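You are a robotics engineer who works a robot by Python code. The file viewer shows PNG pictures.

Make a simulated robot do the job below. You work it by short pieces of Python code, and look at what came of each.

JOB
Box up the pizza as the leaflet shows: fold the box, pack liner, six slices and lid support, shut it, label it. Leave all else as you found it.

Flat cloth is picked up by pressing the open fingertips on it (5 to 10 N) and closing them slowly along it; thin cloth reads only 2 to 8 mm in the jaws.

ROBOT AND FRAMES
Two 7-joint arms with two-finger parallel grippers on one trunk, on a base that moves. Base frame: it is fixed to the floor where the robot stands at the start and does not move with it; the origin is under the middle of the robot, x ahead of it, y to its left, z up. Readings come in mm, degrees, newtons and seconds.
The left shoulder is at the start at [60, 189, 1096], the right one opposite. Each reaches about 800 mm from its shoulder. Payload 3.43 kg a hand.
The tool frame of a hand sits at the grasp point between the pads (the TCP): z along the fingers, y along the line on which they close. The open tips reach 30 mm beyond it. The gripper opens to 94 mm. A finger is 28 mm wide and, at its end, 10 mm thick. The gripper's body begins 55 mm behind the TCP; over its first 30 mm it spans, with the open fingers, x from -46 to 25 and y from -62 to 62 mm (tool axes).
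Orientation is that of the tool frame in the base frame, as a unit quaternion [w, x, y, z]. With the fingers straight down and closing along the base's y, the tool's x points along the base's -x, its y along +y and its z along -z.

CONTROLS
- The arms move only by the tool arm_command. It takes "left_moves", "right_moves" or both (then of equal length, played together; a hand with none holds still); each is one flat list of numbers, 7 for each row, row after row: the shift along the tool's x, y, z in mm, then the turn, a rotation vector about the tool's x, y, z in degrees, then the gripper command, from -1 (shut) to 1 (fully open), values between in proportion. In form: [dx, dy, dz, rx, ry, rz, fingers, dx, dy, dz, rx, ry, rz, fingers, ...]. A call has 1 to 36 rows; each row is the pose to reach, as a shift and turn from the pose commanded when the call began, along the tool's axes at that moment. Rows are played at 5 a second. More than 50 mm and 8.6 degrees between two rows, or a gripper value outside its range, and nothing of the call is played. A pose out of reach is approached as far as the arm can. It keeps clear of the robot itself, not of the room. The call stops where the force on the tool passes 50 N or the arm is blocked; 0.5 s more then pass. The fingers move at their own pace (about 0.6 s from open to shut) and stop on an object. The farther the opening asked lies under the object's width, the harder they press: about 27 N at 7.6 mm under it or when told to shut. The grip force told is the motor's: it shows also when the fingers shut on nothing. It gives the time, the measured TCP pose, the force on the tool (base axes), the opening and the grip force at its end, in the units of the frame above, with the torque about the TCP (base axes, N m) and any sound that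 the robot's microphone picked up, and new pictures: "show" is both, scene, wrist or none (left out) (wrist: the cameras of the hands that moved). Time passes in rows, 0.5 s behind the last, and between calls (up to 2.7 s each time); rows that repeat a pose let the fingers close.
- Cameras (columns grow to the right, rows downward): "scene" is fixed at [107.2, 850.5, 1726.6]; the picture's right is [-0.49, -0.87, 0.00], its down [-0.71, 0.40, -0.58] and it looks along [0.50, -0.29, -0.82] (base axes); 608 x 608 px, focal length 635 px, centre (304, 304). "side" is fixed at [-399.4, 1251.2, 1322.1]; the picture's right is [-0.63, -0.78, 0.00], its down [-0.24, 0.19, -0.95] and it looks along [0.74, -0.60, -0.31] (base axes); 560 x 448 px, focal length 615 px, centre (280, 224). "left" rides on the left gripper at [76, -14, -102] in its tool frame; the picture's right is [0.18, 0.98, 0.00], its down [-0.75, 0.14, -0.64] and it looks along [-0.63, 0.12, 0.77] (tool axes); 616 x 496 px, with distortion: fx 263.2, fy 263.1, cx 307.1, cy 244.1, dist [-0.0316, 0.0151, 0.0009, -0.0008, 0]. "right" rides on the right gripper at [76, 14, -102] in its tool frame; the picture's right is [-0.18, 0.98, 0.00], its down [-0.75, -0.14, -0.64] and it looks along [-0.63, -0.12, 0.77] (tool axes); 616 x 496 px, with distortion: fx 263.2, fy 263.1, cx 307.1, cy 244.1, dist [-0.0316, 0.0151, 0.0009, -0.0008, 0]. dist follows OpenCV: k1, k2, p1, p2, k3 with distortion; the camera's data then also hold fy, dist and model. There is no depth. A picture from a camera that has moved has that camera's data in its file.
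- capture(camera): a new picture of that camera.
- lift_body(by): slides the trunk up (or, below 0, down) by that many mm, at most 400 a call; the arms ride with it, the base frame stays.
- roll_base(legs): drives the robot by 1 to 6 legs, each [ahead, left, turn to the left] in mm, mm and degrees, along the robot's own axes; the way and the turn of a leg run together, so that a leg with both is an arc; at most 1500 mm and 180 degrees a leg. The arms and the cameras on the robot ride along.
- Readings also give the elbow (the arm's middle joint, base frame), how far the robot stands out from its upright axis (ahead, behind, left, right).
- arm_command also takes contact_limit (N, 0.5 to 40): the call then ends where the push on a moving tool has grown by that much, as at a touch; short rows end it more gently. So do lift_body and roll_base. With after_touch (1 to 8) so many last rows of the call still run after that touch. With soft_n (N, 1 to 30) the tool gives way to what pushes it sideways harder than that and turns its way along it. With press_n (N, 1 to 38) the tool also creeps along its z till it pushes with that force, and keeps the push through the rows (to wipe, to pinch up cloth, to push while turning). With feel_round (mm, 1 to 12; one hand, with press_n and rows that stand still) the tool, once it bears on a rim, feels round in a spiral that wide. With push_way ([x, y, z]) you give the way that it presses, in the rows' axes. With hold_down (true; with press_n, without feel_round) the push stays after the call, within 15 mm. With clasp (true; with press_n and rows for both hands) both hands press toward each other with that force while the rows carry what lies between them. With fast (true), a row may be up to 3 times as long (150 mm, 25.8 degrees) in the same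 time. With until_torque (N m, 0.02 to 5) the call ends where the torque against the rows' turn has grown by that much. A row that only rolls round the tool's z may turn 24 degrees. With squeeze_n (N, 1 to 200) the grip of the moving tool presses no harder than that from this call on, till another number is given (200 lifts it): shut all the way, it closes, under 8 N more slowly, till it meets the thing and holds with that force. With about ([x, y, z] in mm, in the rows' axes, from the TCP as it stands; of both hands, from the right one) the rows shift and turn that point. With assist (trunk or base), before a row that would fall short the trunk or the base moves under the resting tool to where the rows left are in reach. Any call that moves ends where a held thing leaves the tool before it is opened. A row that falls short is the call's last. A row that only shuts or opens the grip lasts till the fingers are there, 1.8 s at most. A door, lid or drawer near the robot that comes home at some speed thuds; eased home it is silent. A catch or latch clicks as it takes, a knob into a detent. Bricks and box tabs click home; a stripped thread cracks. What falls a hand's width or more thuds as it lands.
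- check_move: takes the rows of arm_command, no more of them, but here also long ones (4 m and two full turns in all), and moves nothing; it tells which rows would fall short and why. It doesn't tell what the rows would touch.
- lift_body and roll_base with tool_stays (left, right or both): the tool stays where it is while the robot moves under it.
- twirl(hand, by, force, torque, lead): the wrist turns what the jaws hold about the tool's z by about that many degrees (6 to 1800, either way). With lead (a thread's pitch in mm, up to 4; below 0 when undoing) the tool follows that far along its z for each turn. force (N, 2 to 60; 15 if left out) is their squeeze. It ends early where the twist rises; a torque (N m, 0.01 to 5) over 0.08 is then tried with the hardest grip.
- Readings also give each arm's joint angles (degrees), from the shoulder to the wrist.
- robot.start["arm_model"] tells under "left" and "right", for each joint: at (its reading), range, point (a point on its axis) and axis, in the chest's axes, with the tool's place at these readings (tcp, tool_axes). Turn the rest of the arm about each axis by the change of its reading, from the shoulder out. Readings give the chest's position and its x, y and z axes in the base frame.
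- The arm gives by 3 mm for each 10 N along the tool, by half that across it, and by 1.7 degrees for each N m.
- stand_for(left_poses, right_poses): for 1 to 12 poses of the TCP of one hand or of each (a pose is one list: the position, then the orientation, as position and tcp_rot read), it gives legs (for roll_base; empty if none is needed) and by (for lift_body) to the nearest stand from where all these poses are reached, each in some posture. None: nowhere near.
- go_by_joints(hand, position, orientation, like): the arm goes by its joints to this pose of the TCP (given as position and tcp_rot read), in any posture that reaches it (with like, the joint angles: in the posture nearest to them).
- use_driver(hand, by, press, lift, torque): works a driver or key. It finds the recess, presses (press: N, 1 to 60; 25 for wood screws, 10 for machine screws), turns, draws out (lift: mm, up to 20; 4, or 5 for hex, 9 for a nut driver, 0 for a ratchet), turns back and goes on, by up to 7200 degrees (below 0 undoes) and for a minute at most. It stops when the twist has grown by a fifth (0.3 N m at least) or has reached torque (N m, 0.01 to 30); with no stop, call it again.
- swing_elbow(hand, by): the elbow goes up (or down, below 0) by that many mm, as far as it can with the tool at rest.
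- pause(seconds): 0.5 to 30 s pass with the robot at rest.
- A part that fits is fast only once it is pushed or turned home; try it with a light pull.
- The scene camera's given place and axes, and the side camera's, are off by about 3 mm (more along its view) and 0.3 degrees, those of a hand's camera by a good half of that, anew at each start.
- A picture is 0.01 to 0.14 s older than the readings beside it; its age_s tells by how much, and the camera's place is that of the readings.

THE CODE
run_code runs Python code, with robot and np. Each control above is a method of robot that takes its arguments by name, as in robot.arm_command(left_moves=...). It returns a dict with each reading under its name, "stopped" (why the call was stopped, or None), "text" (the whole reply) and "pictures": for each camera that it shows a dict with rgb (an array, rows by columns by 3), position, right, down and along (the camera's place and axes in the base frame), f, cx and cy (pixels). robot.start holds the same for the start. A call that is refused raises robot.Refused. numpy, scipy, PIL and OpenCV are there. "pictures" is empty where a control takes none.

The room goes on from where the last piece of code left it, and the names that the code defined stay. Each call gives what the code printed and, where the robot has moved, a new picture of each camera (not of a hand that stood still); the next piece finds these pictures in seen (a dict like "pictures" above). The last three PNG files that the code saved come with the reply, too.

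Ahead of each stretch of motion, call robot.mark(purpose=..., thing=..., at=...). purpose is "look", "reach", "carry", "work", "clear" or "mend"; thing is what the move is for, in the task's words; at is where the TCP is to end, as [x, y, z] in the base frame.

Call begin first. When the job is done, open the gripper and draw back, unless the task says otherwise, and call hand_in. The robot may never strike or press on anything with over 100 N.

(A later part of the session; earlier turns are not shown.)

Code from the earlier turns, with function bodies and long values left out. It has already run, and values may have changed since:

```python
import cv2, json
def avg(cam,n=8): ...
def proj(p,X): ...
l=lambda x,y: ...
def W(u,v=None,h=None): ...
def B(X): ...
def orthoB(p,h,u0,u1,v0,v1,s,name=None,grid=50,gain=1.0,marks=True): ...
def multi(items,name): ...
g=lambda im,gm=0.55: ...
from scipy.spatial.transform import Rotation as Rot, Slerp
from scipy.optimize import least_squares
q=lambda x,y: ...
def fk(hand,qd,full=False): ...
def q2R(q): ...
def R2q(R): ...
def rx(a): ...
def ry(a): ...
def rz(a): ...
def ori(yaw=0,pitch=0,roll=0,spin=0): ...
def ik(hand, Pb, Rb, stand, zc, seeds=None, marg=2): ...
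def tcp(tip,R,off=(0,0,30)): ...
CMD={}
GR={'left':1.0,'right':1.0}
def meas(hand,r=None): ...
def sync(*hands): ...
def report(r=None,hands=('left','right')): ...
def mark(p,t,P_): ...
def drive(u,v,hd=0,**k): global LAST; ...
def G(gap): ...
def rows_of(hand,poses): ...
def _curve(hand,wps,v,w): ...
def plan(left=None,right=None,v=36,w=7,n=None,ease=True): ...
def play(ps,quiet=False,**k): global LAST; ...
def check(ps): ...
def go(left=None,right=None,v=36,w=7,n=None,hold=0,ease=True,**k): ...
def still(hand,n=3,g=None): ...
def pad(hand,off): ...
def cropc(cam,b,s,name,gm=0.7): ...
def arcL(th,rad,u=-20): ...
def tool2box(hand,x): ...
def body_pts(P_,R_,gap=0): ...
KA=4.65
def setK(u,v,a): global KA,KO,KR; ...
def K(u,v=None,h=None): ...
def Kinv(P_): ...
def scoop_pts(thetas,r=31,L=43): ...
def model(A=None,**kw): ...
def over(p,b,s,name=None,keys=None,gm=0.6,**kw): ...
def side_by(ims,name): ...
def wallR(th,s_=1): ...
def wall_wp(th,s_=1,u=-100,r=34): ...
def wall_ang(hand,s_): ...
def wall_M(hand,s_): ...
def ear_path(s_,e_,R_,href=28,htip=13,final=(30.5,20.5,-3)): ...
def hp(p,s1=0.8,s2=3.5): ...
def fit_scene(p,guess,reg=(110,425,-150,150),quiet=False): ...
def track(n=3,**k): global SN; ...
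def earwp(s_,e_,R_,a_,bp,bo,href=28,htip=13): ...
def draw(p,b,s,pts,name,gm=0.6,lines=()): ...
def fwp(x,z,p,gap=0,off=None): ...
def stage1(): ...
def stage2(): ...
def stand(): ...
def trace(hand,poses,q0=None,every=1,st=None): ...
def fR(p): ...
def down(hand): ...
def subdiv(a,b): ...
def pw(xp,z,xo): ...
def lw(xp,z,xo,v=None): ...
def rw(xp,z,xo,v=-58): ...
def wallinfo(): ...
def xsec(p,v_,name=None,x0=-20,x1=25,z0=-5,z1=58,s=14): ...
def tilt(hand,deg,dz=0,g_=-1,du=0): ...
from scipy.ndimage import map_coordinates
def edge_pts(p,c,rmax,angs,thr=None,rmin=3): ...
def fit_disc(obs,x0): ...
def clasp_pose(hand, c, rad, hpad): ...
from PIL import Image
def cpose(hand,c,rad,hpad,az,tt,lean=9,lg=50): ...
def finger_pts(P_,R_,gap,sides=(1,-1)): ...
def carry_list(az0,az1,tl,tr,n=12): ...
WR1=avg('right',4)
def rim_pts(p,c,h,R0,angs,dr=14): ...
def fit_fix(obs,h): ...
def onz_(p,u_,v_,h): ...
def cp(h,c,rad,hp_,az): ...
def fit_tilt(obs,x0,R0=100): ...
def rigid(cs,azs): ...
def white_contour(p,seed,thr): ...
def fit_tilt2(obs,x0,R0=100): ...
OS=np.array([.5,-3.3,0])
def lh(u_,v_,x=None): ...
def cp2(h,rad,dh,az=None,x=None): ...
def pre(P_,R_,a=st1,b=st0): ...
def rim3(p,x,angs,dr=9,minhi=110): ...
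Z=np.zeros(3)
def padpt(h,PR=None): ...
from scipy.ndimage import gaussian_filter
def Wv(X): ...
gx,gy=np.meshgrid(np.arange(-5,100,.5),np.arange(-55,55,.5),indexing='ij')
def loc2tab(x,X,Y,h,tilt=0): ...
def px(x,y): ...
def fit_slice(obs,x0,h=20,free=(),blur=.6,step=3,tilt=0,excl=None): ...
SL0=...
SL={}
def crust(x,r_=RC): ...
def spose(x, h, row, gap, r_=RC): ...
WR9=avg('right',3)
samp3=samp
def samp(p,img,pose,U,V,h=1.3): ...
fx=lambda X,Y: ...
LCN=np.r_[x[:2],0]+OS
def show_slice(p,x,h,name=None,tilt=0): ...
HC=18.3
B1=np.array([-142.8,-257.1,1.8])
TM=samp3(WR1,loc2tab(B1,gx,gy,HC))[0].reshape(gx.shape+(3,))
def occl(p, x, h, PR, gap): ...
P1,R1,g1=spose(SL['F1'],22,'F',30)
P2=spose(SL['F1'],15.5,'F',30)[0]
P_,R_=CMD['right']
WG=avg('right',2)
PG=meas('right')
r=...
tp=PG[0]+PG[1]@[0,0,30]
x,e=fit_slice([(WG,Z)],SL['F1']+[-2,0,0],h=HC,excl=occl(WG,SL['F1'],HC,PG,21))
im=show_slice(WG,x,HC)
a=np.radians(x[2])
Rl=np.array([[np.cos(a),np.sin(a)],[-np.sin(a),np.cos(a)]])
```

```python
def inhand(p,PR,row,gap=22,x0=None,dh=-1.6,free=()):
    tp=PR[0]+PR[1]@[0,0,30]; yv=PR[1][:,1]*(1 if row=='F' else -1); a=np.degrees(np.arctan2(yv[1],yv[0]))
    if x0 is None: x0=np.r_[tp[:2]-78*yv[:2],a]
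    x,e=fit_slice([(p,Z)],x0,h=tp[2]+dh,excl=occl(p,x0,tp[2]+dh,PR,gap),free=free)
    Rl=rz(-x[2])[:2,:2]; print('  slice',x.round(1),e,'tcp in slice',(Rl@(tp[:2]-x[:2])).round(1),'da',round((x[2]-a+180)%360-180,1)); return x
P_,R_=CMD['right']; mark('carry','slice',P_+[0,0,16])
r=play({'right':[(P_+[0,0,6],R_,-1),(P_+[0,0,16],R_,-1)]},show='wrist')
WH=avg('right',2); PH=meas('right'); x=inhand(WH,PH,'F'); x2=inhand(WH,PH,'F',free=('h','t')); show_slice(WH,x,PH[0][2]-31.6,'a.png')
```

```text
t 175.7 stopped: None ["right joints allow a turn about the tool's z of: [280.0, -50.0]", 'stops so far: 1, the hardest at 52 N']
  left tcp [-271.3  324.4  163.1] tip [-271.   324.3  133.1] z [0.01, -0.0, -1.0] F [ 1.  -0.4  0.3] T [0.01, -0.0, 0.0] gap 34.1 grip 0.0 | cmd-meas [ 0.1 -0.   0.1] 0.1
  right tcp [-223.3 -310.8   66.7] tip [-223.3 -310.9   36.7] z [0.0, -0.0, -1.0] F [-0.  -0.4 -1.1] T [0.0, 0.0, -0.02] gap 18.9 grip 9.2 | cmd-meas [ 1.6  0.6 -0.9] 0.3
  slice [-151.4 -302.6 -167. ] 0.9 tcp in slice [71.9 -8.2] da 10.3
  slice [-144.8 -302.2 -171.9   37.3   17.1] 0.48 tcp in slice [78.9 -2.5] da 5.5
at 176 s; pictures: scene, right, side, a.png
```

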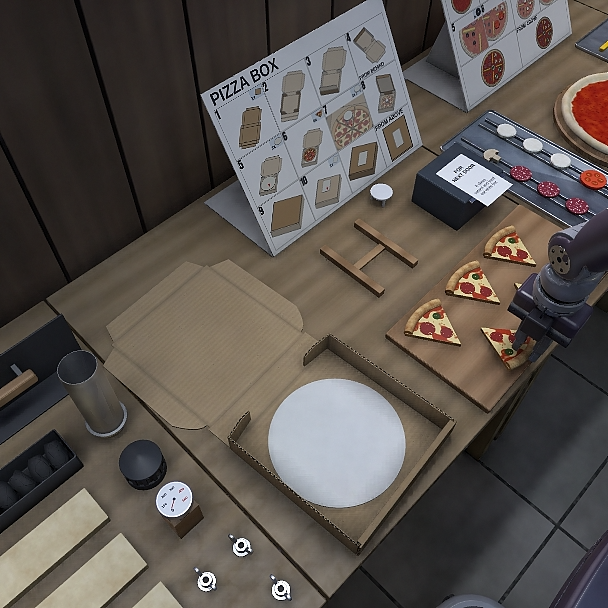

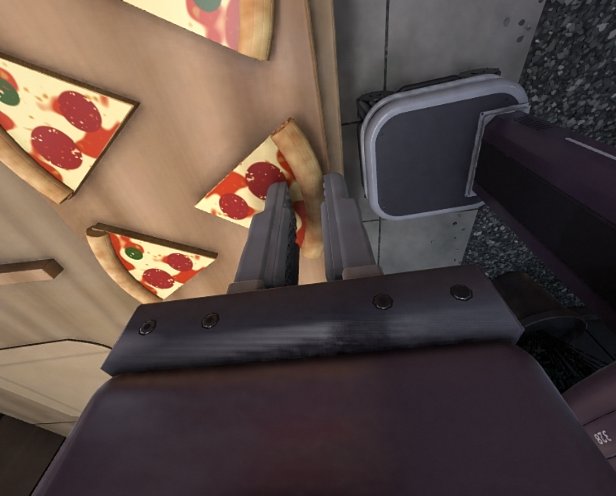

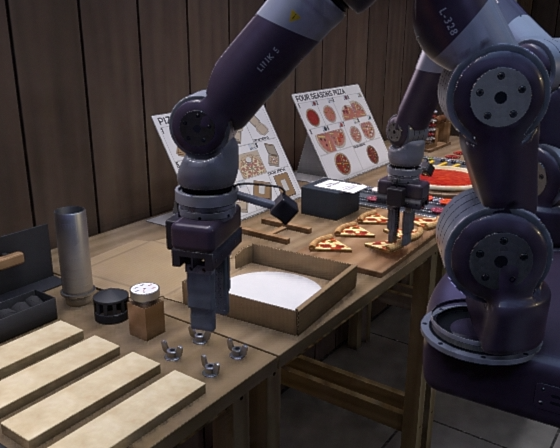

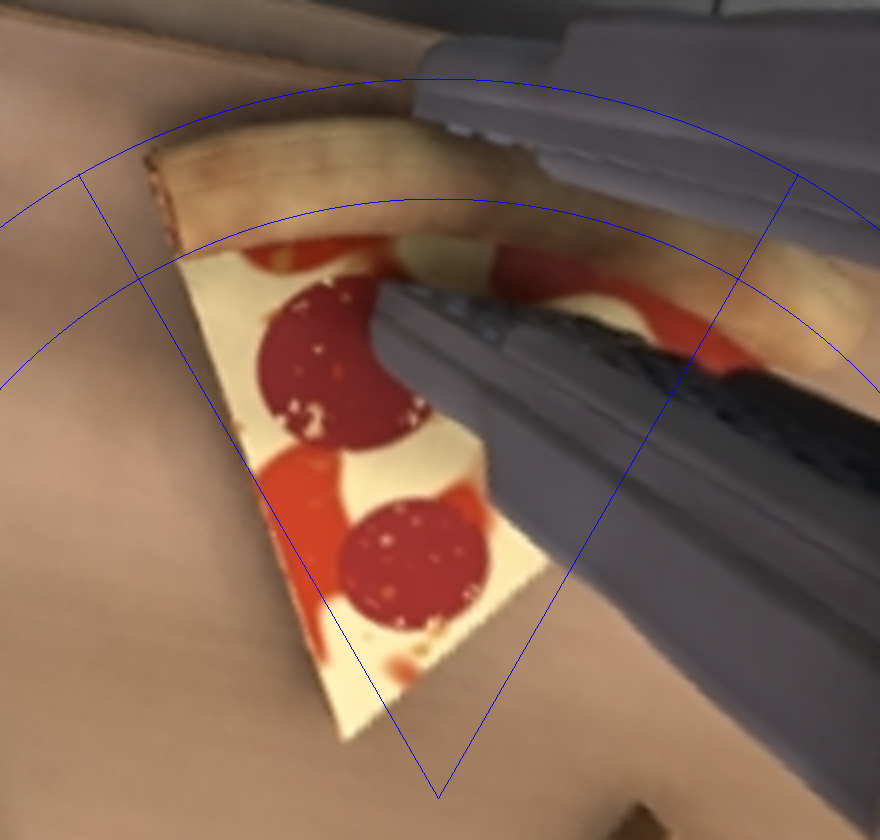

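```python
P_,R_=CMD['right']; mark('mend','slice',P_-[0,0,15])
r=play({'right':[(P_-[0,0,11],R_,-1),(P_-[0,0,14.5],R_,G(26))]},show='wrist')
WH=avg('right',2); PH=meas('right'); x=inhand(WH,PH,'F',gap=26,dh=HC-(PH[0][2]-30),x0=np.array([-144.5,-304,186.])); show_slice(WH,x,HC,'a.png')
```

```text
t 176.6 stopped: None ["right joints allow a turn about the tool's z of: [280.0, -50.0]", 'stops so far: 1, the hardest at 52 N']
  left tcp [-271.2  324.5  163. ] tip [-270.8  324.4  133. ] z [0.01, -0.0, -1.0] F [0.3 0.8 0.7] T [0.02, 0.04, -0.02] gap 34.1 grip 0.0 | cmd-meas [-0.  -0.1  0.2] 0.1
  right tcp [-221.3 -309.8   51.6] tip [-221.3 -309.8   21.6] z [0.0, -0.0, -1.0] F [-0.1 -0.3  0.2] T [0.0, 0.0, 0.02] gap 25.9 grip 0.0 | cmd-meas [-0.4 -0.4 -0.3] 0.2
  slice [-145.2 -303.8  186.1] 0.57 tcp in slice [76.3 -2.1] da 3.4
at 177 s; pictures: scene, right, side, a.png
```

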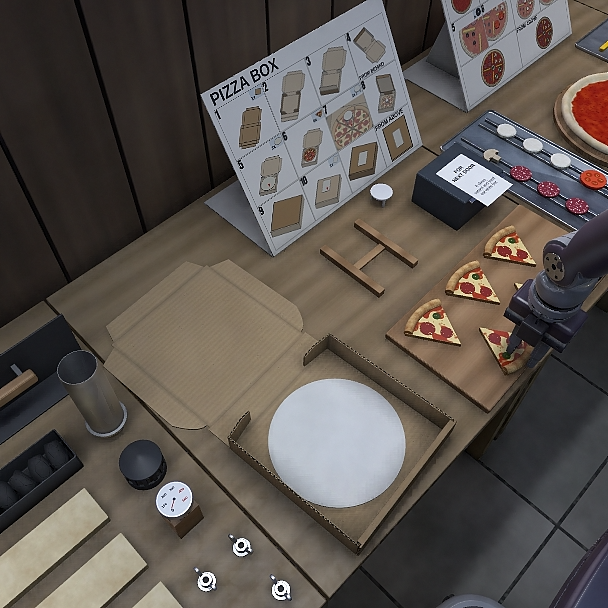

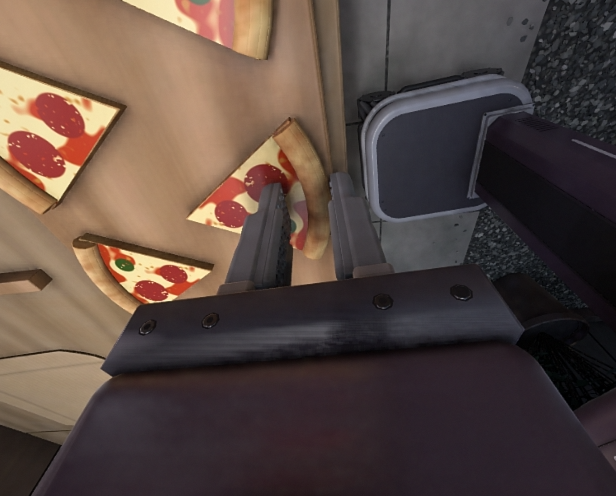

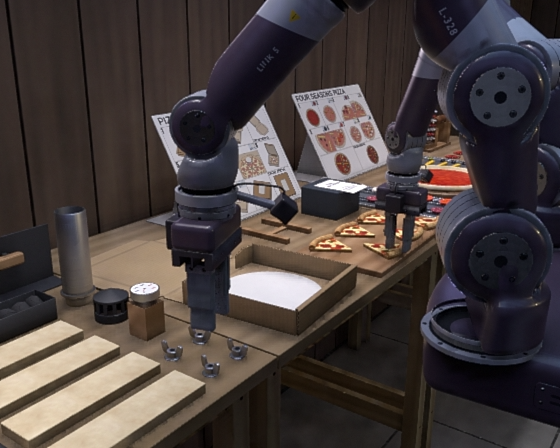

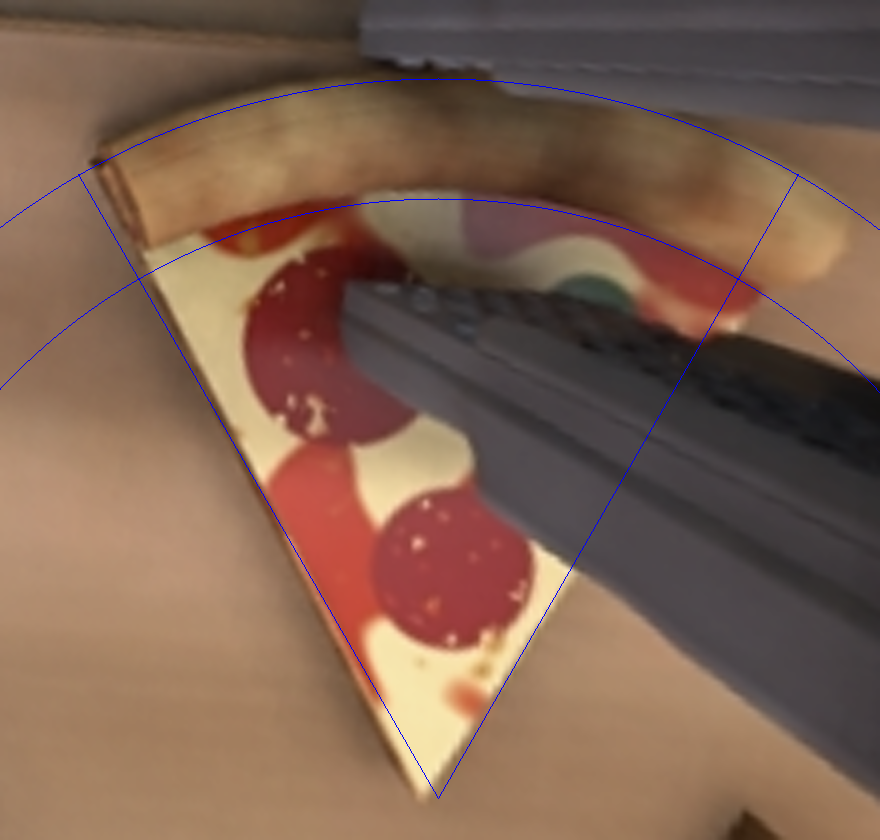

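```python
def chroma(a): a=a.astype(np.float32)+6; return np.log(a[...,1]/a[...,0])
def fit_slice(obs,x0,h=HC,free=(),blur=.6,step=3,tilt=0,excl=None):
    m=MK0&(np.arange(gx.shape[0])[:,None]%step==0)&(np.arange(gx.shape[1])[None]%step==0)
    if excl is not None: m=m&~excl(gx,gy)
    X,Y=gx[m],gy[m]; x=np.r_[x0[:3],h,np.degrees(tilt)][:3+len(free)]; Tc=chroma(TM)
    for bl in(2.0,blur):
        T=gaussian_filter(Tc,bl*2)[m]; ims=[]
        for p,_ in obs:
            dist=np.linalg.norm(W(x0[0],x0[1],h)-p['position']); sg=max(0,bl-.6)*p['f']/dist; c=chroma(p['rgb']); ims.append(gaussian_filter(c,sg) if dist<500 and sg>0 else c)
        def res(x):
            hh=x[3] if 'h' in free else h; tl=np.radians(x[4]) if 't' in free else tilt; out=[]
            for (p,off),img in zip(obs,ims):
                uv=proj(p,Wv(loc2tab(x,X,Y,hh,tl)-off))-.5; s1=map_coordinates(img,[uv[:,1],uv[:,0]],order=1,mode='nearest')
                out.append((s1-s1.mean())/s1.std()-(T-T.mean())/T.std())
            return np.concatenate(out)
        r_=least_squares(lambda d_:res(x+d_-100),np.full(len(x),100.),diff_step=2e-3,loss='soft_l1',f_scale=.3,max_nfev=30); x=x+r_.x-100
    return x,round(float(np.sqrt(np.mean(r_.fun**2))),2)
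MK0=(np.hypot(gx,gy)<73)&(gx*.5-np.abs(gy)*.866>-1.0)&(gy<30)
x=inhand(WH,PH,'F',gap=26,dh=HC-(PH[0][2]-30),x0=np.array([-144.5,-305,184.])); x2=inhand(WH,PH,'F',gap=26,dh=HC-(PH[0][2]-30),x0=x,free=('h',))
P_,R_=CMD['right']; P1=P_+R_@[0,4.5,0]-[0,0,.3]
r=play({'right':[(P1,R_,G(24)),(P1,R_,-1)]},squeeze_n=14,show='wrist')
WG=avg('right',2); PG=meas('right'); x=inhand(WG,PG,'F',gap=16,dh=HC-(PG[0][2]-30),x0=x); show_slice(WG,x,HC,'a.png')
```

```text
slice [-145.  -305.   184.1] 0.37 tcp in slice [76.4 -0.6] da 1.4
  slice [-145.  -305.   184.    18.2] 0.37 tcp in slice [76.5 -0.6] da 1.4
t 177.8 stopped: None ["right joints allow a turn about the tool's z of: [280.0, -50.0]", 'stops so far: 1, the hardest at 52 N']
  left tcp [-271.2  324.5  163. ] tip [-270.8  324.4  133. ] z [0.01, -0.0, -1.0] F [-0.7 -0.1  0.1] T [0.04, -0.01, 0.05] gap 34.1 grip 0.0 | cmd-meas [-0.  -0.1  0.2] 0.1
  right tcp [-226.6 -310.8   52. ] tip [-226.4 -310.8   22. ] z [0.01, -0.0, -1.0] F [ 1.9 -0.2  1.6] T [-0.03, -0.13, 0.06] gap 20.6 grip 12.6 | cmd-meas [ 0.3  0.4 -1. ] 0.5
  slice [-148.4 -304.7  184.9] 0.27 tcp in slice [78.3 -0.6] da 2.3
at 178 s; pictures: scene, right, side, a.png
```

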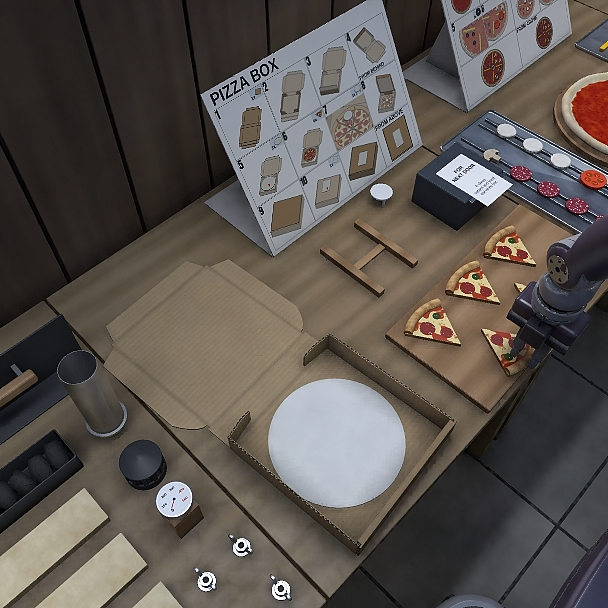

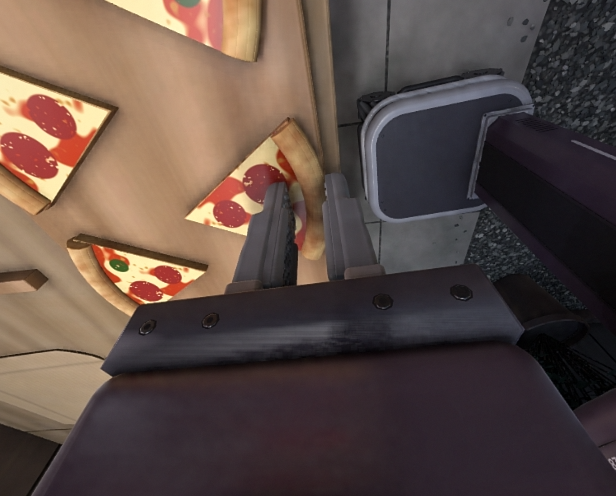

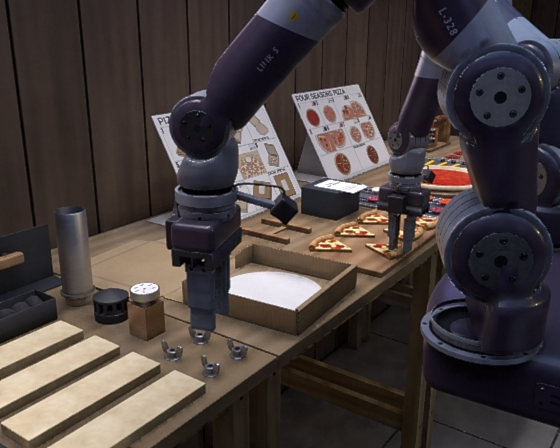

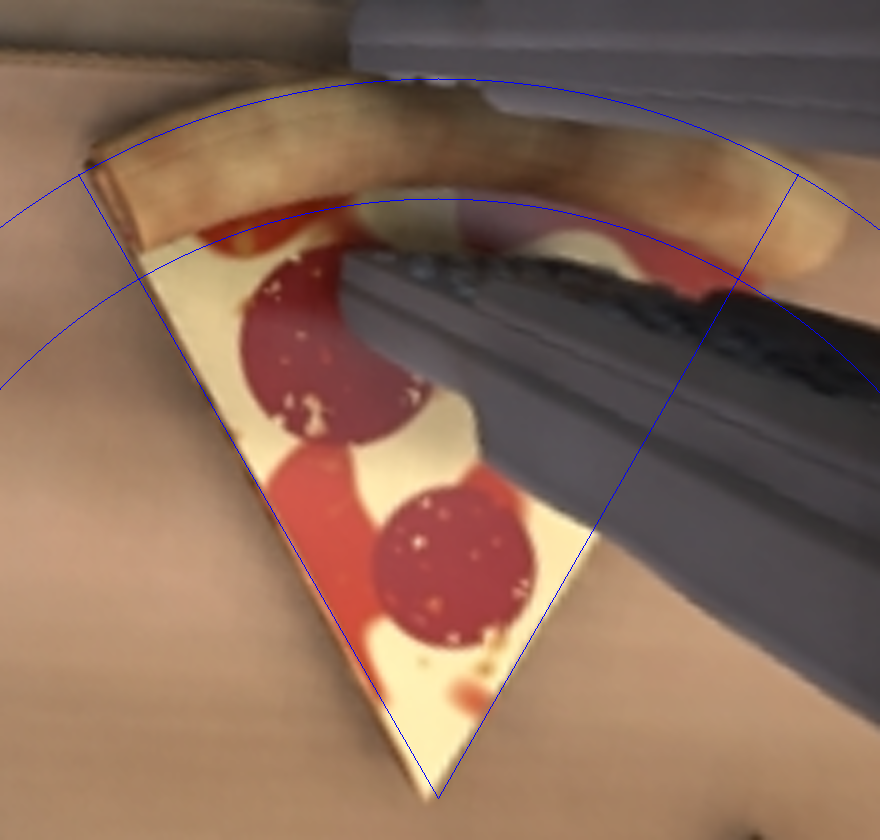

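```python
P_,R_=CMD['right']; mark('mend','slice',P_-[0,0,3])
r=play({'right':[(P_,R_,G(33)),(P_-[0,0,2],R_,G(33)),(P_-[0,0,3.5],R_,G(33)),(P_-[0,0,5],R_,G(33)),(P_-[0,0,6.5],R_,G(33))]},contact_limit=3,show='wrist')
WH=avg('right',2); PH=meas('right'); x=inhand(WH,PH,'F',gap=33,dh=HC-(PH[0][2]-30),x0=x)
```

```text
t 179.5 stopped: stopped in row 4 (right hand): the force on the tool changed by as much as was asked; the commanded pose now lies on the row's line, as far along as the tool got ["right joints allow a turn about the tool's z of: [280.0, -50.0]", 'stops so far: 1, the hardest at 52 N', "stopped in row 4 (right hand): the force on the tool changed by as much as was asked; the commanded pose now lies on the row's line, as far along as the tool got"]
  left tcp [-271.2  324.5  163. ] tip [-270.8  324.4  133. ] z [0.01, -0.0, -1.0] F [-0.2 -0.  -0.1] T [-0.01, -0.03, 0.03] gap 34.1 grip 0.1 | cmd-meas [-0.  -0.1  0.2] 0.1
  right tcp [-226.7 -309.6   50.3] tip [-226.5 -309.7   20.3] z [0.01, -0.0, -1.0] F [ 1.1  0.4 -0.3] T [0.02, 0.01, 0.02] gap 33.4 grip 0.1 | cmd-meas [0. 0. 0.] 0.0
  slice [-148.7 -305.7  183.6] 0.36 tcp in slice [77.9 -0.9] da 1.0
at 180 s; pictures: scene, right, side
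```

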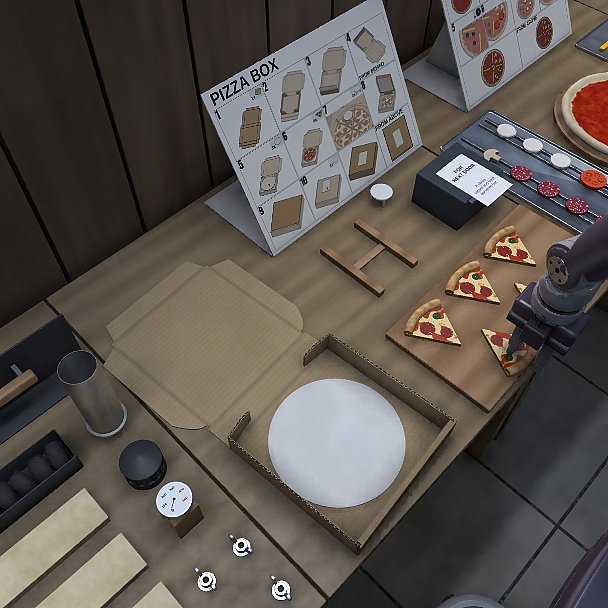

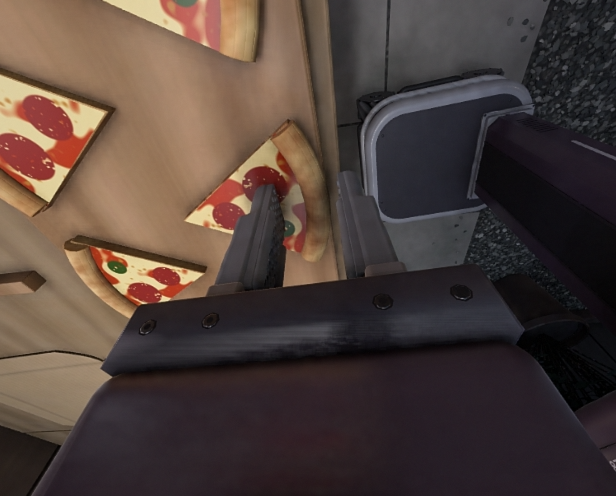

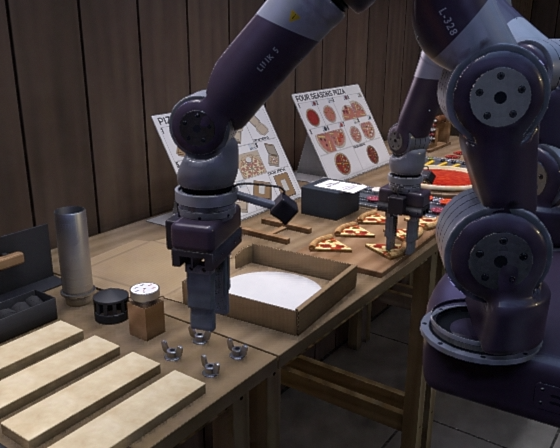

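```python
TS=10
def spose(x,h,row,gap,r_=78.1,ts=None):
    ts=TS if ts is None else ts
    R_=ori(yaw=x[2]-180,pitch=ts,spin=90) if row=='F' else ori(yaw=x[2],pitch=-ts,spin=90)
    return (tcp(np.r_[crust(x,r_),h],R_),R_,G(gap))
x=np.array([-148.7,-305.7,183.4])
P1,R1,g1=spose(x,20.5,'F',30); P2=spose(x,18.4,'F',29)[0]; Rm=Slerp([0,1],Rot.from_matrix([CMD['right'][1],R1]))(.55).as_matrix()
r=play({'right':[(tcp(np.r_[crust(x,78),21.5],Rm),Rm,G(31)),(P1,R1,g1),(P2,R1,G(29))]},show='wrist')
P_,R_=meas('right'); print('inner edge',P_+R_@[0,-14.5,30],'outer',P_+R_@[0,14.5,30])
```

```text
t 180.8 stopped: None ["right joints allow a turn about the tool's z of: [350.0, -40.0]", 'stops so far: 1, the hardest at 52 N']
  left tcp [-271.4  324.5  163.1] tip [-271.1  324.4  133.1] z [0.01, -0.0, -1.0] F [ 0.8 -0.6 -0.2] T [-0.04, 0.01, 0.02] gap 34.1 grip 0.0 | cmd-meas [ 0.2 -0.1  0.1] 0.1
  right tcp [-232.8 -311.5   47. ] tip [-227.8 -311.1   17.4] z [0.17, 0.01, -0.99] F [0.4 0.2 0.6] T [0.01, -0.03, 0.0] gap 29.4 grip 0.1 | cmd-meas [0.9 0.8 0.9] 0.4
inner edge [-213.5 -310.3   19.9] outer [-242. -312.   15.]
at 181 s; pictures: scene, right, side
```

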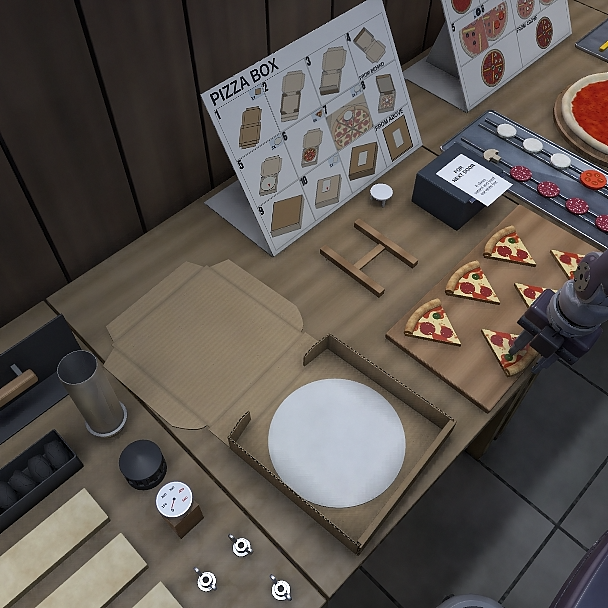

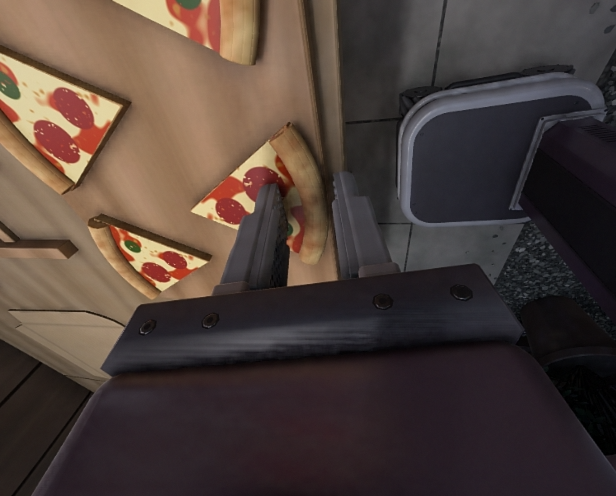

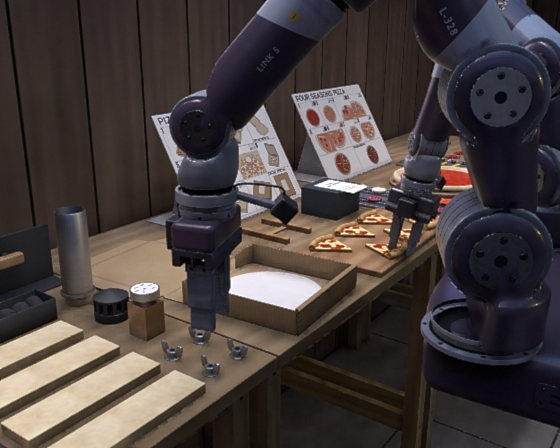

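```python
P_,R_=CMD['right']; P_=P_+[0,0,.5]
r=play({'right':[(P_,R_,-1)]},squeeze_n=20); WG=avg('right',2); PG=meas('right')
xg=inhand(WG,PG,'F',gap=21,dh=HC-(PG[0]+PG[1]@[0,0,30])[2],x0=x)
mark('carry','slice',P_+[0,0,16])
r=play({'right':[(P_+[0,0,6],R_,-1),(P_+[0,0,16],R_,-1)]},show='wrist')
WH=avg('right',2); PH=meas('right'); xh=inhand(WH,PH,'F',gap=21,dh=0.5,x0=xg,free=('h','t'))
Image.fromarray(np.hstack([WG['rgb'][100:280,170:380],WH['rgb'][100:280,170:380]])).resize((1680,720),Image.LANCZOS).save('a.png')
```

```text
t 181.5 stopped: None ["right joints allow a turn about the tool's z of: [340.0, -40.0]", 'stops so far: 1, the hardest at 52 N']
  left tcp [-271.2  324.5  163.1] tip [-270.9  324.4  133.1] z [0.01, -0.0, -1.0] F [-0.1 -0.2 -0.2] T [0.03, -0.01, 0.04] gap 34.1 grip 0.1 | cmd-meas [ 0.1 -0.1  0.1] 0.1
  right tcp [-232.4 -312.3   48.7] tip [-227.4 -312.    19.1] z [0.17, 0.01, -0.99] F [0.1 0.2 0.3] T [-0.0, -0.04, 0.01] gap 21.5 grip 17.5 | cmd-meas [ 0.5  1.7 -0.3] 0.4
  slice [-149.8 -304.1  184.1] 0.22 tcp in slice [78.   2.3] da 0.7
t 182.3 stopped: None ["right joints allow a turn about the tool's z of: [320.0, -40.0]", 'stops so far: 1, the hardest at 52 N']
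  left tcp [-271.3  324.6  163.1] tip [-271.   324.5  133.1] z [0.01, -0.0, -1.0] F [ 0.6 -0.4 -0.5] T [0.01, -0.02, 0.01] gap 34.1 grip 0.1 | cmd-meas [ 0.2 -0.1  0.1] 0.1
  right tcp [-233.  -311.    65.5] tip [-228.  -310.6   35.9] z [0.16, 0.01, -0.99] F [-0.1 -0.6 -0.5] T [-0.04, -0.02, -0.04] gap 20.8 grip 15.0 | cmd-meas [ 1.1  0.4 -1.1] 0.5
  slice [-148.3 -303.1  184.3   32.3    5.1] 0.19 tcp in slice [80.1  1.5] da 0.9
at 182 s; pictures: scene, right, side, a.png
```

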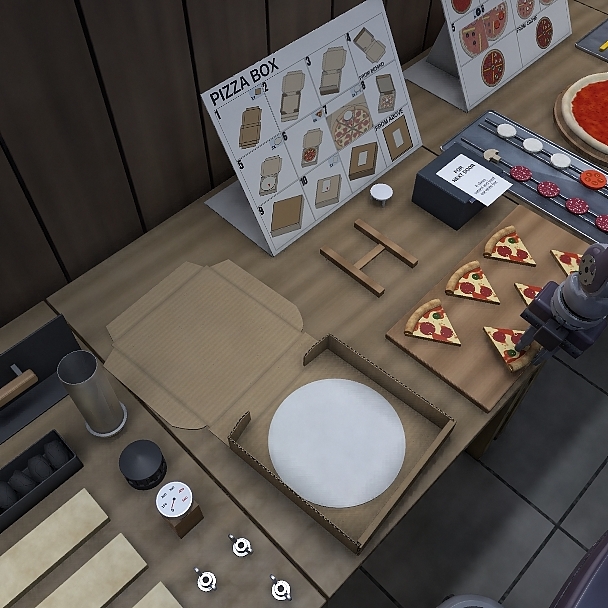

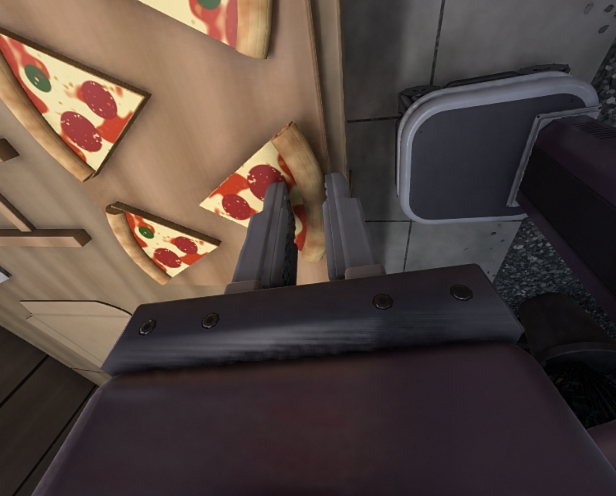

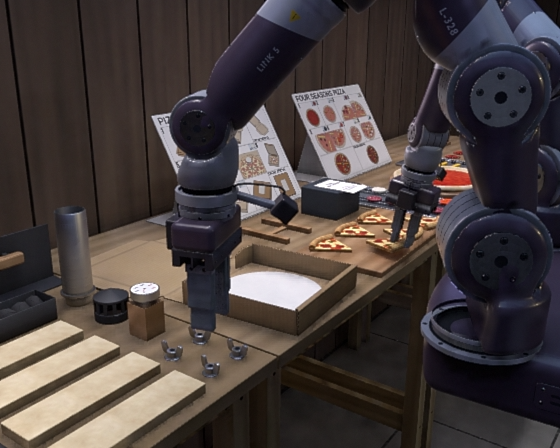

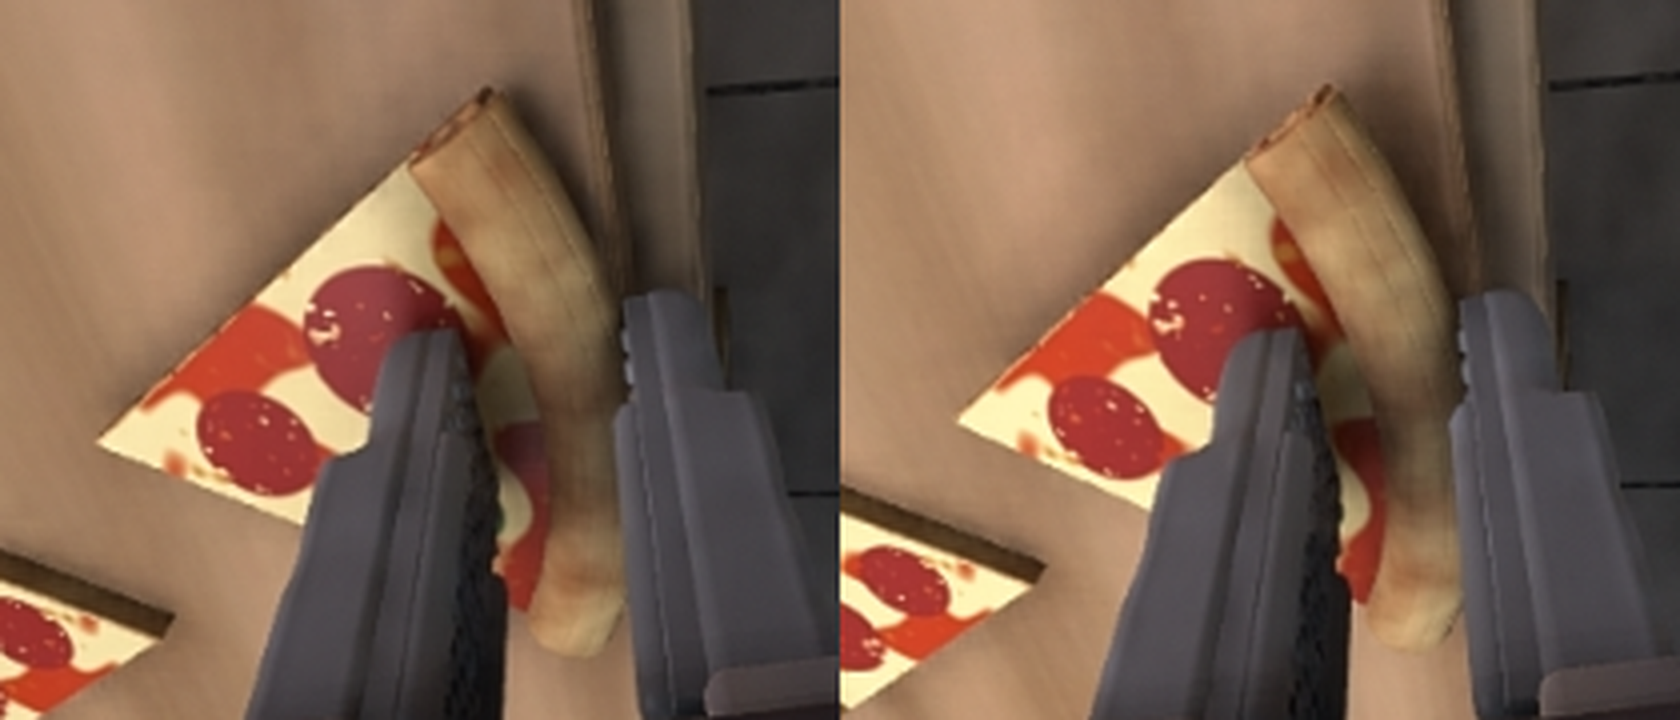

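```python
r=LAST=robot.pause(seconds=1.0); report(hands=('right',))
WH2=avg('right',2); PH=meas('right'); xh2=inhand(WH2,PH,'F',gap=21,dh=-2,x0=xh[:3],free=('h','t'))
Image.fromarray(np.hstack([WH['rgb'][100:280,170:380],WH2['rgb'][100:280,170:380]])).resize((1680,720),Image.LANCZOS).save('a.png')
```

```text
t 183.3 stopped: None ['stops so far: 1, the hardest at 52 N']
  right tcp [-233.5 -311.1   65.1] tip [-228.6 -310.7   35.5] z [0.16, 0.01, -0.99] F [-0.   0.6 -0.4] T [0.02, 0.04, 0.0] gap 20.8 grip 15.1 | cmd-meas [ 1.6  0.4 -0.7] 0.5
  slice [-149.  -303.   184.6   31.9    4.9] 0.18 tcp in slice [80.   1.2] da 1.3
at 183 s; pictures: scene, side, a.png
```

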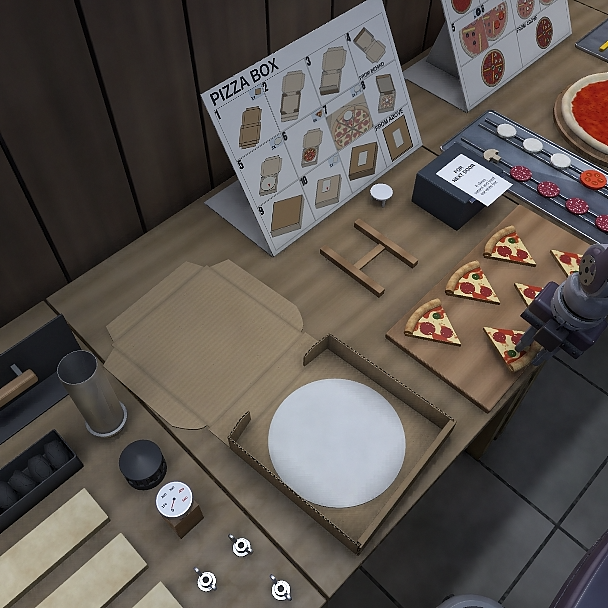

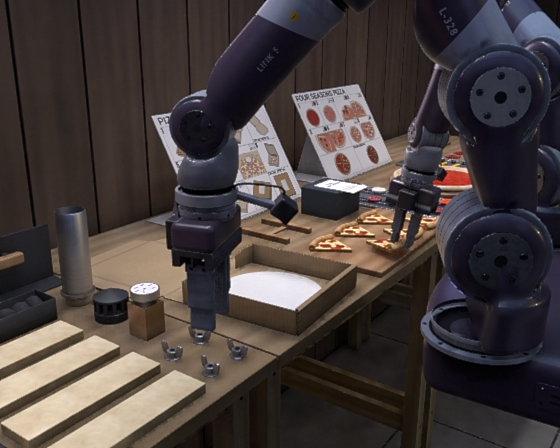

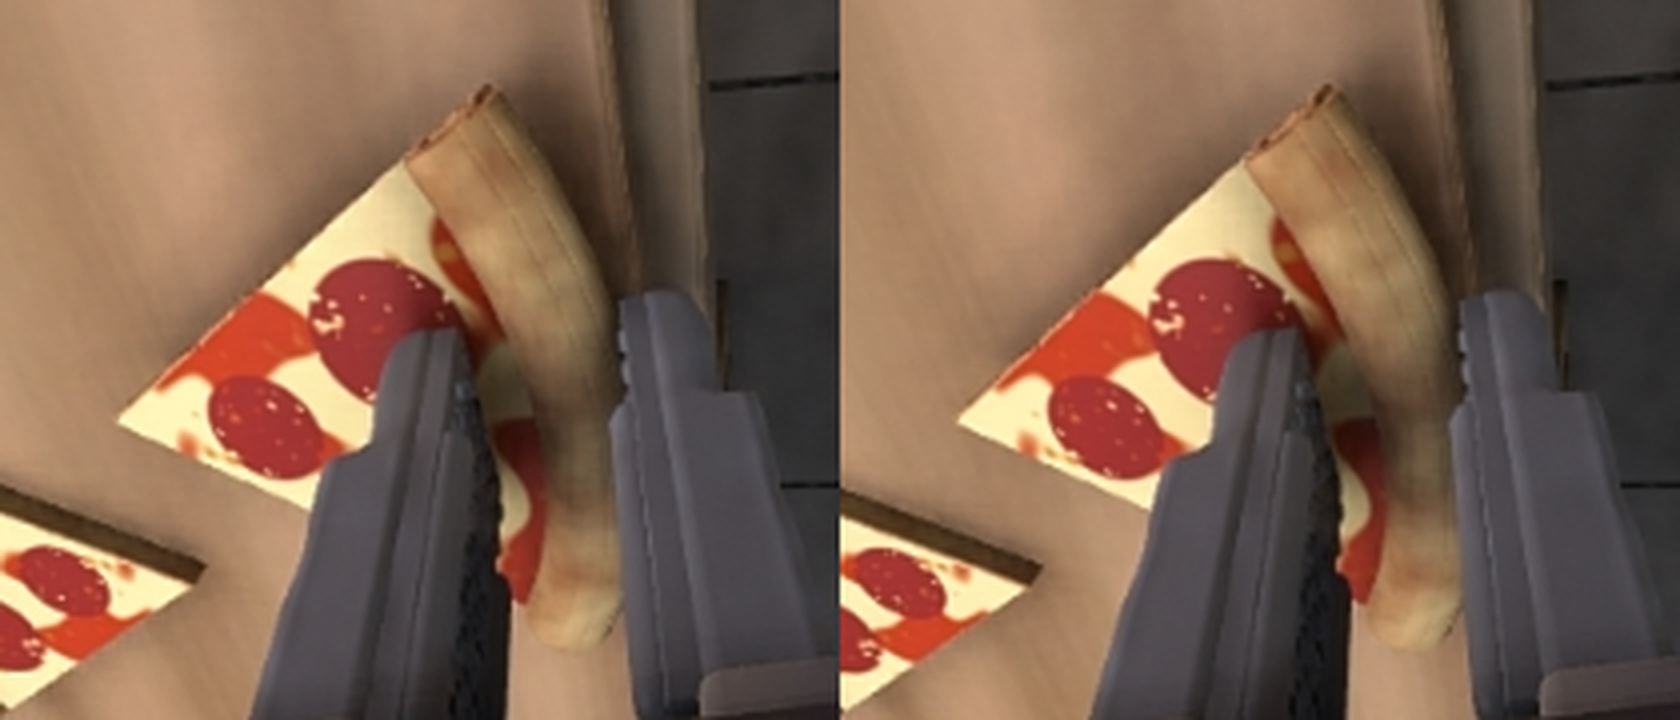

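```python
PC=K(4.5,1.5,0)[:2]; DEL=3.2
def target(ang): a=np.radians(KA+ang); return np.r_[PC+DEL*np.array([np.cos(a),np.sin(a)]),KA+ang]
def hpose(xt,h,row,gap,ih,ts):
    # hand pose that puts the held slice (ih = r, lateral, da) at xt
    a=xt[2]-ih[2]; R_=ori(yaw=a-180,pitch=ts,spin=90) if row=='F' else ori(yaw=a,pitch=-ts,spin=90)
    c=xt[:2]+(rz(xt[2])@[ih[0],ih[1],0])[:2]; return (tcp(np.r_[c,h],R_),R_,gap)
def carry_slice(ang,row,ih,ts,hover=38,run=True,v=40):
    xt=target(ang); P0_,R0_=CMD['right']; P1,R1,_=hpose(xt,hover,row,-1,ih,ts); Pa,Ra,_=hpose(xt,72,row,-1,ih,(TS+ts)/2+1)
    sl=Slerp([0,1],Rot.from_matrix([R0_,Ra])); z0=Pa[2]+8
    f=lambda s_,z_:np.r_[(P0_*(1-s_)+Pa*s_)[:2],z_]
    wp=[(f(.07,(P0_[2]+z0)/2+4),sl(.07).as_matrix(),-1),(f(.3,z0),sl(.3).as_matrix(),-1),(f(.85,z0),sl(.88).as_matrix(),-1),(Pa,Ra,-1),(P1,R1,-1,1.5)]
    ps=plan(right=wp,v=v,w=7.5); t_=check(ps); mark('carry','slice',hpose(xt,14,row,-1,ih,ts)[0])
    if run and t_.startswith('every'): return play(ps,show='wrist')
    print(t_); trace('right',ps['right']); return ps
IH=(78.5,1.8,0.9)
r=carry_slice(180,'F',IH,2)
WH=avg('right',2); PH=meas('right'); print('want',target(180)); xh=inhand(WH,PH,'F',gap=21,dh=-2,x0=target(180),free=('h','t'))
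```

```text
t 186.3 stopped: None ["right joints allow a turn about the tool's z of: [230.0, -100.0]", 'stops so far: 1, the hardest at 52 N']
  left tcp [-270.1  324.4  162.6] tip [-269.8  324.3  132.6] z [0.01, -0.01, -1.0] F [-0.3 -0.2 -0.1] T [-0.01, 0.02, -0.02] gap 34.1 grip 0.0 | cmd-meas [-1.  -0.   0.6] 0.0
  right tcp [-188.6  -20.    67.8] tip [-187.7  -20.1   37.8] z [0.03, -0.0, -1.0] F [-0.1 -0.2 -0.2] T [0.02, 0.03, 0.02] gap 20.7 grip 14.7 | cmd-meas [-1.6  2.1  0.2] 0.4
want [-111.1   -9.2  185. ]
  slice [-111.7   -9.2  185.2   33.9   15.1] 0.22 tcp in slice [76.7  3.9] da 1.0
at 186 s; pictures: scene, right, side
```

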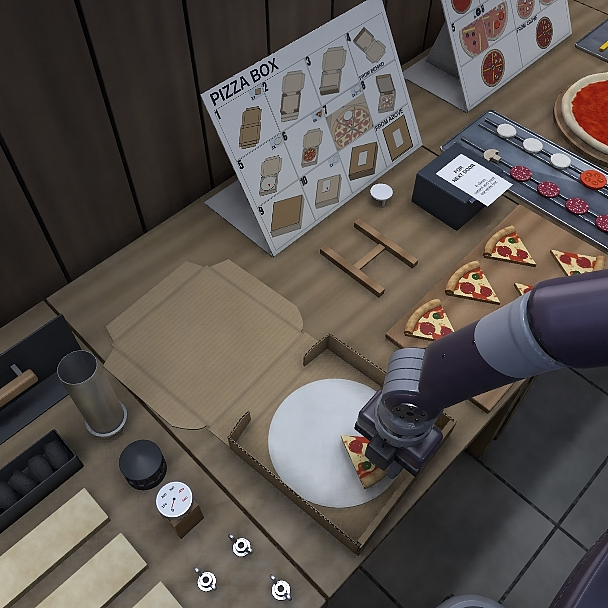

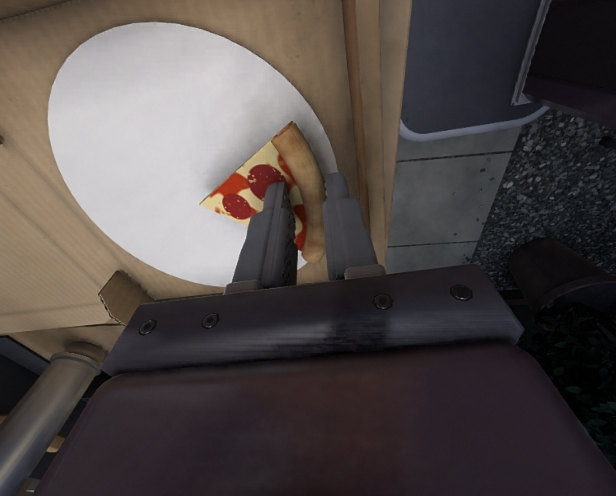

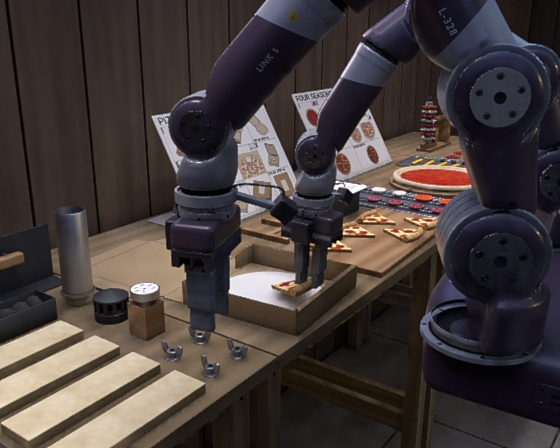

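```python
pl=rim_pts(WH,LCN,4.5,100,np.arange(0,360,4),dr=7); print([(h,fit_fix([(WH,pl)],h)) for h in(3,4.5,6)],LCN)
TS=12
def put_and_next(ang,row,ih,ts,nxt=None,hz=15.5,shift=0,og=27,run=True,v=42,fix=(0,0)):
    xt=target(ang); P1,R1,_=hpose(xt,hz,row,-1,ih,ts); P0_,R0_=CMD['right']; err=P0_-meas('right')[0]; P1=P1+err+[fix[0],fix[1],0]
    out=np.r_[np.cos(np.radians(xt[2])),np.sin(np.radians(xt[2])),0]; P2=P1-out*shift
    rows=[(np.r_[P1[:2],P0_[2]-10],R1,-1),(P1+[0,0,2.5],R1,-1),(P1,R1,-1),(P2,R1,G(og)),(P2+[0,0,3],R1,G(og))]
    keep=CMD['right'],GR['right']; CMD['right']=rows[-1][:2]; GR['right']=G(og)
    Pu=P2+[0,0,26]-out*3
    if nxt is None: wp=[(Pu,R1,G(og),1),(Pu+[0,0,30]-out*6,R1,G(og),1)]
    else:
        Pn,Rn,gn=nxt; sl=Slerp([0,1],Rot.from_matrix([R1,Rn])); f=lambda s_,z_:np.r_[(Pu*(1-s_)+Pn*s_)[:2],z_]
        wp=[(Pu,R1,G(og),1),(f(.06,92),sl(.08).as_matrix(),G(og),1),(f(.4,98),sl(.45).as_matrix(),G(34)),(f(.96,Pn[2]+26),sl(.98).as_matrix(),G(34)),(Pn,Rn,gn,1.4)]
    ps=plan(right=wp,v=v,w=7.6,ease=False); CMD['right'],GR['right']=keep
    ps={'right':rows+ps['right']}; t_=check(ps)
    if run and t_.startswith('every'):
        mark('carry','slice',P1); r=play({'right':ps['right'][:5]},quiet=True); print('set: F',r['right_contact_force'],r['stopped'],'tip',meas('right')[0]+meas('right')[1]@[0,0,30])
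        if r['stopped']: return r
        mark('reach' if nxt else 'clear','slice',ps['right'][-1][0]); return play({'right':ps['right'][5:]},show='both')
    print(t_); trace('right',ps['right']); return ps
r=put_and_next(180,'F',(78.2,2.3,.9),2,nxt=spose(SL['F2'],23.5,'F',33),shift=1)
```

```text
[(3, (array([-110.9,   -9.2,  100. ]), np.float64(0.1))), (4.5, (array([-111.7,  -10. ,   99.1]), np.float64(0.1))), (6, (array([-112.5,  -10.8,   98.2]), np.float64(0.1)))] [-107.6   -8.2    0. ]
set: F [1.1, -0.3, 0.3] None tip [-188.   -17.2   17.1]
t 191.6 stopped: None ["right joints allow a turn about the tool's z of: [330.0, -20.0]", 'stops so far: 1, the hardest at 52 N']
  left tcp [-270.2  323.5  162.9] tip [-269.9  323.4  132.9] z [0.01, -0.0, -1.0] F [-0.1 -0.1 -0.5] T [0.0, -0.03, 0.02] gap 34.1 grip 0.1 | cmd-meas [-1.   0.9  0.3] 0.1
  right tcp [-218.  -423.9   52.3] tip [-211.9 -423.6   22.9] z [0.2, 0.01, -0.98] F [-0.4 -0.1  0.1] T [-0.01, -0.02, 0.01] gap 33.6 grip 0.0 | cmd-meas [ 0.5 -0.3  0.5] 0.2
at 192 s; pictures: scene, right, side
```

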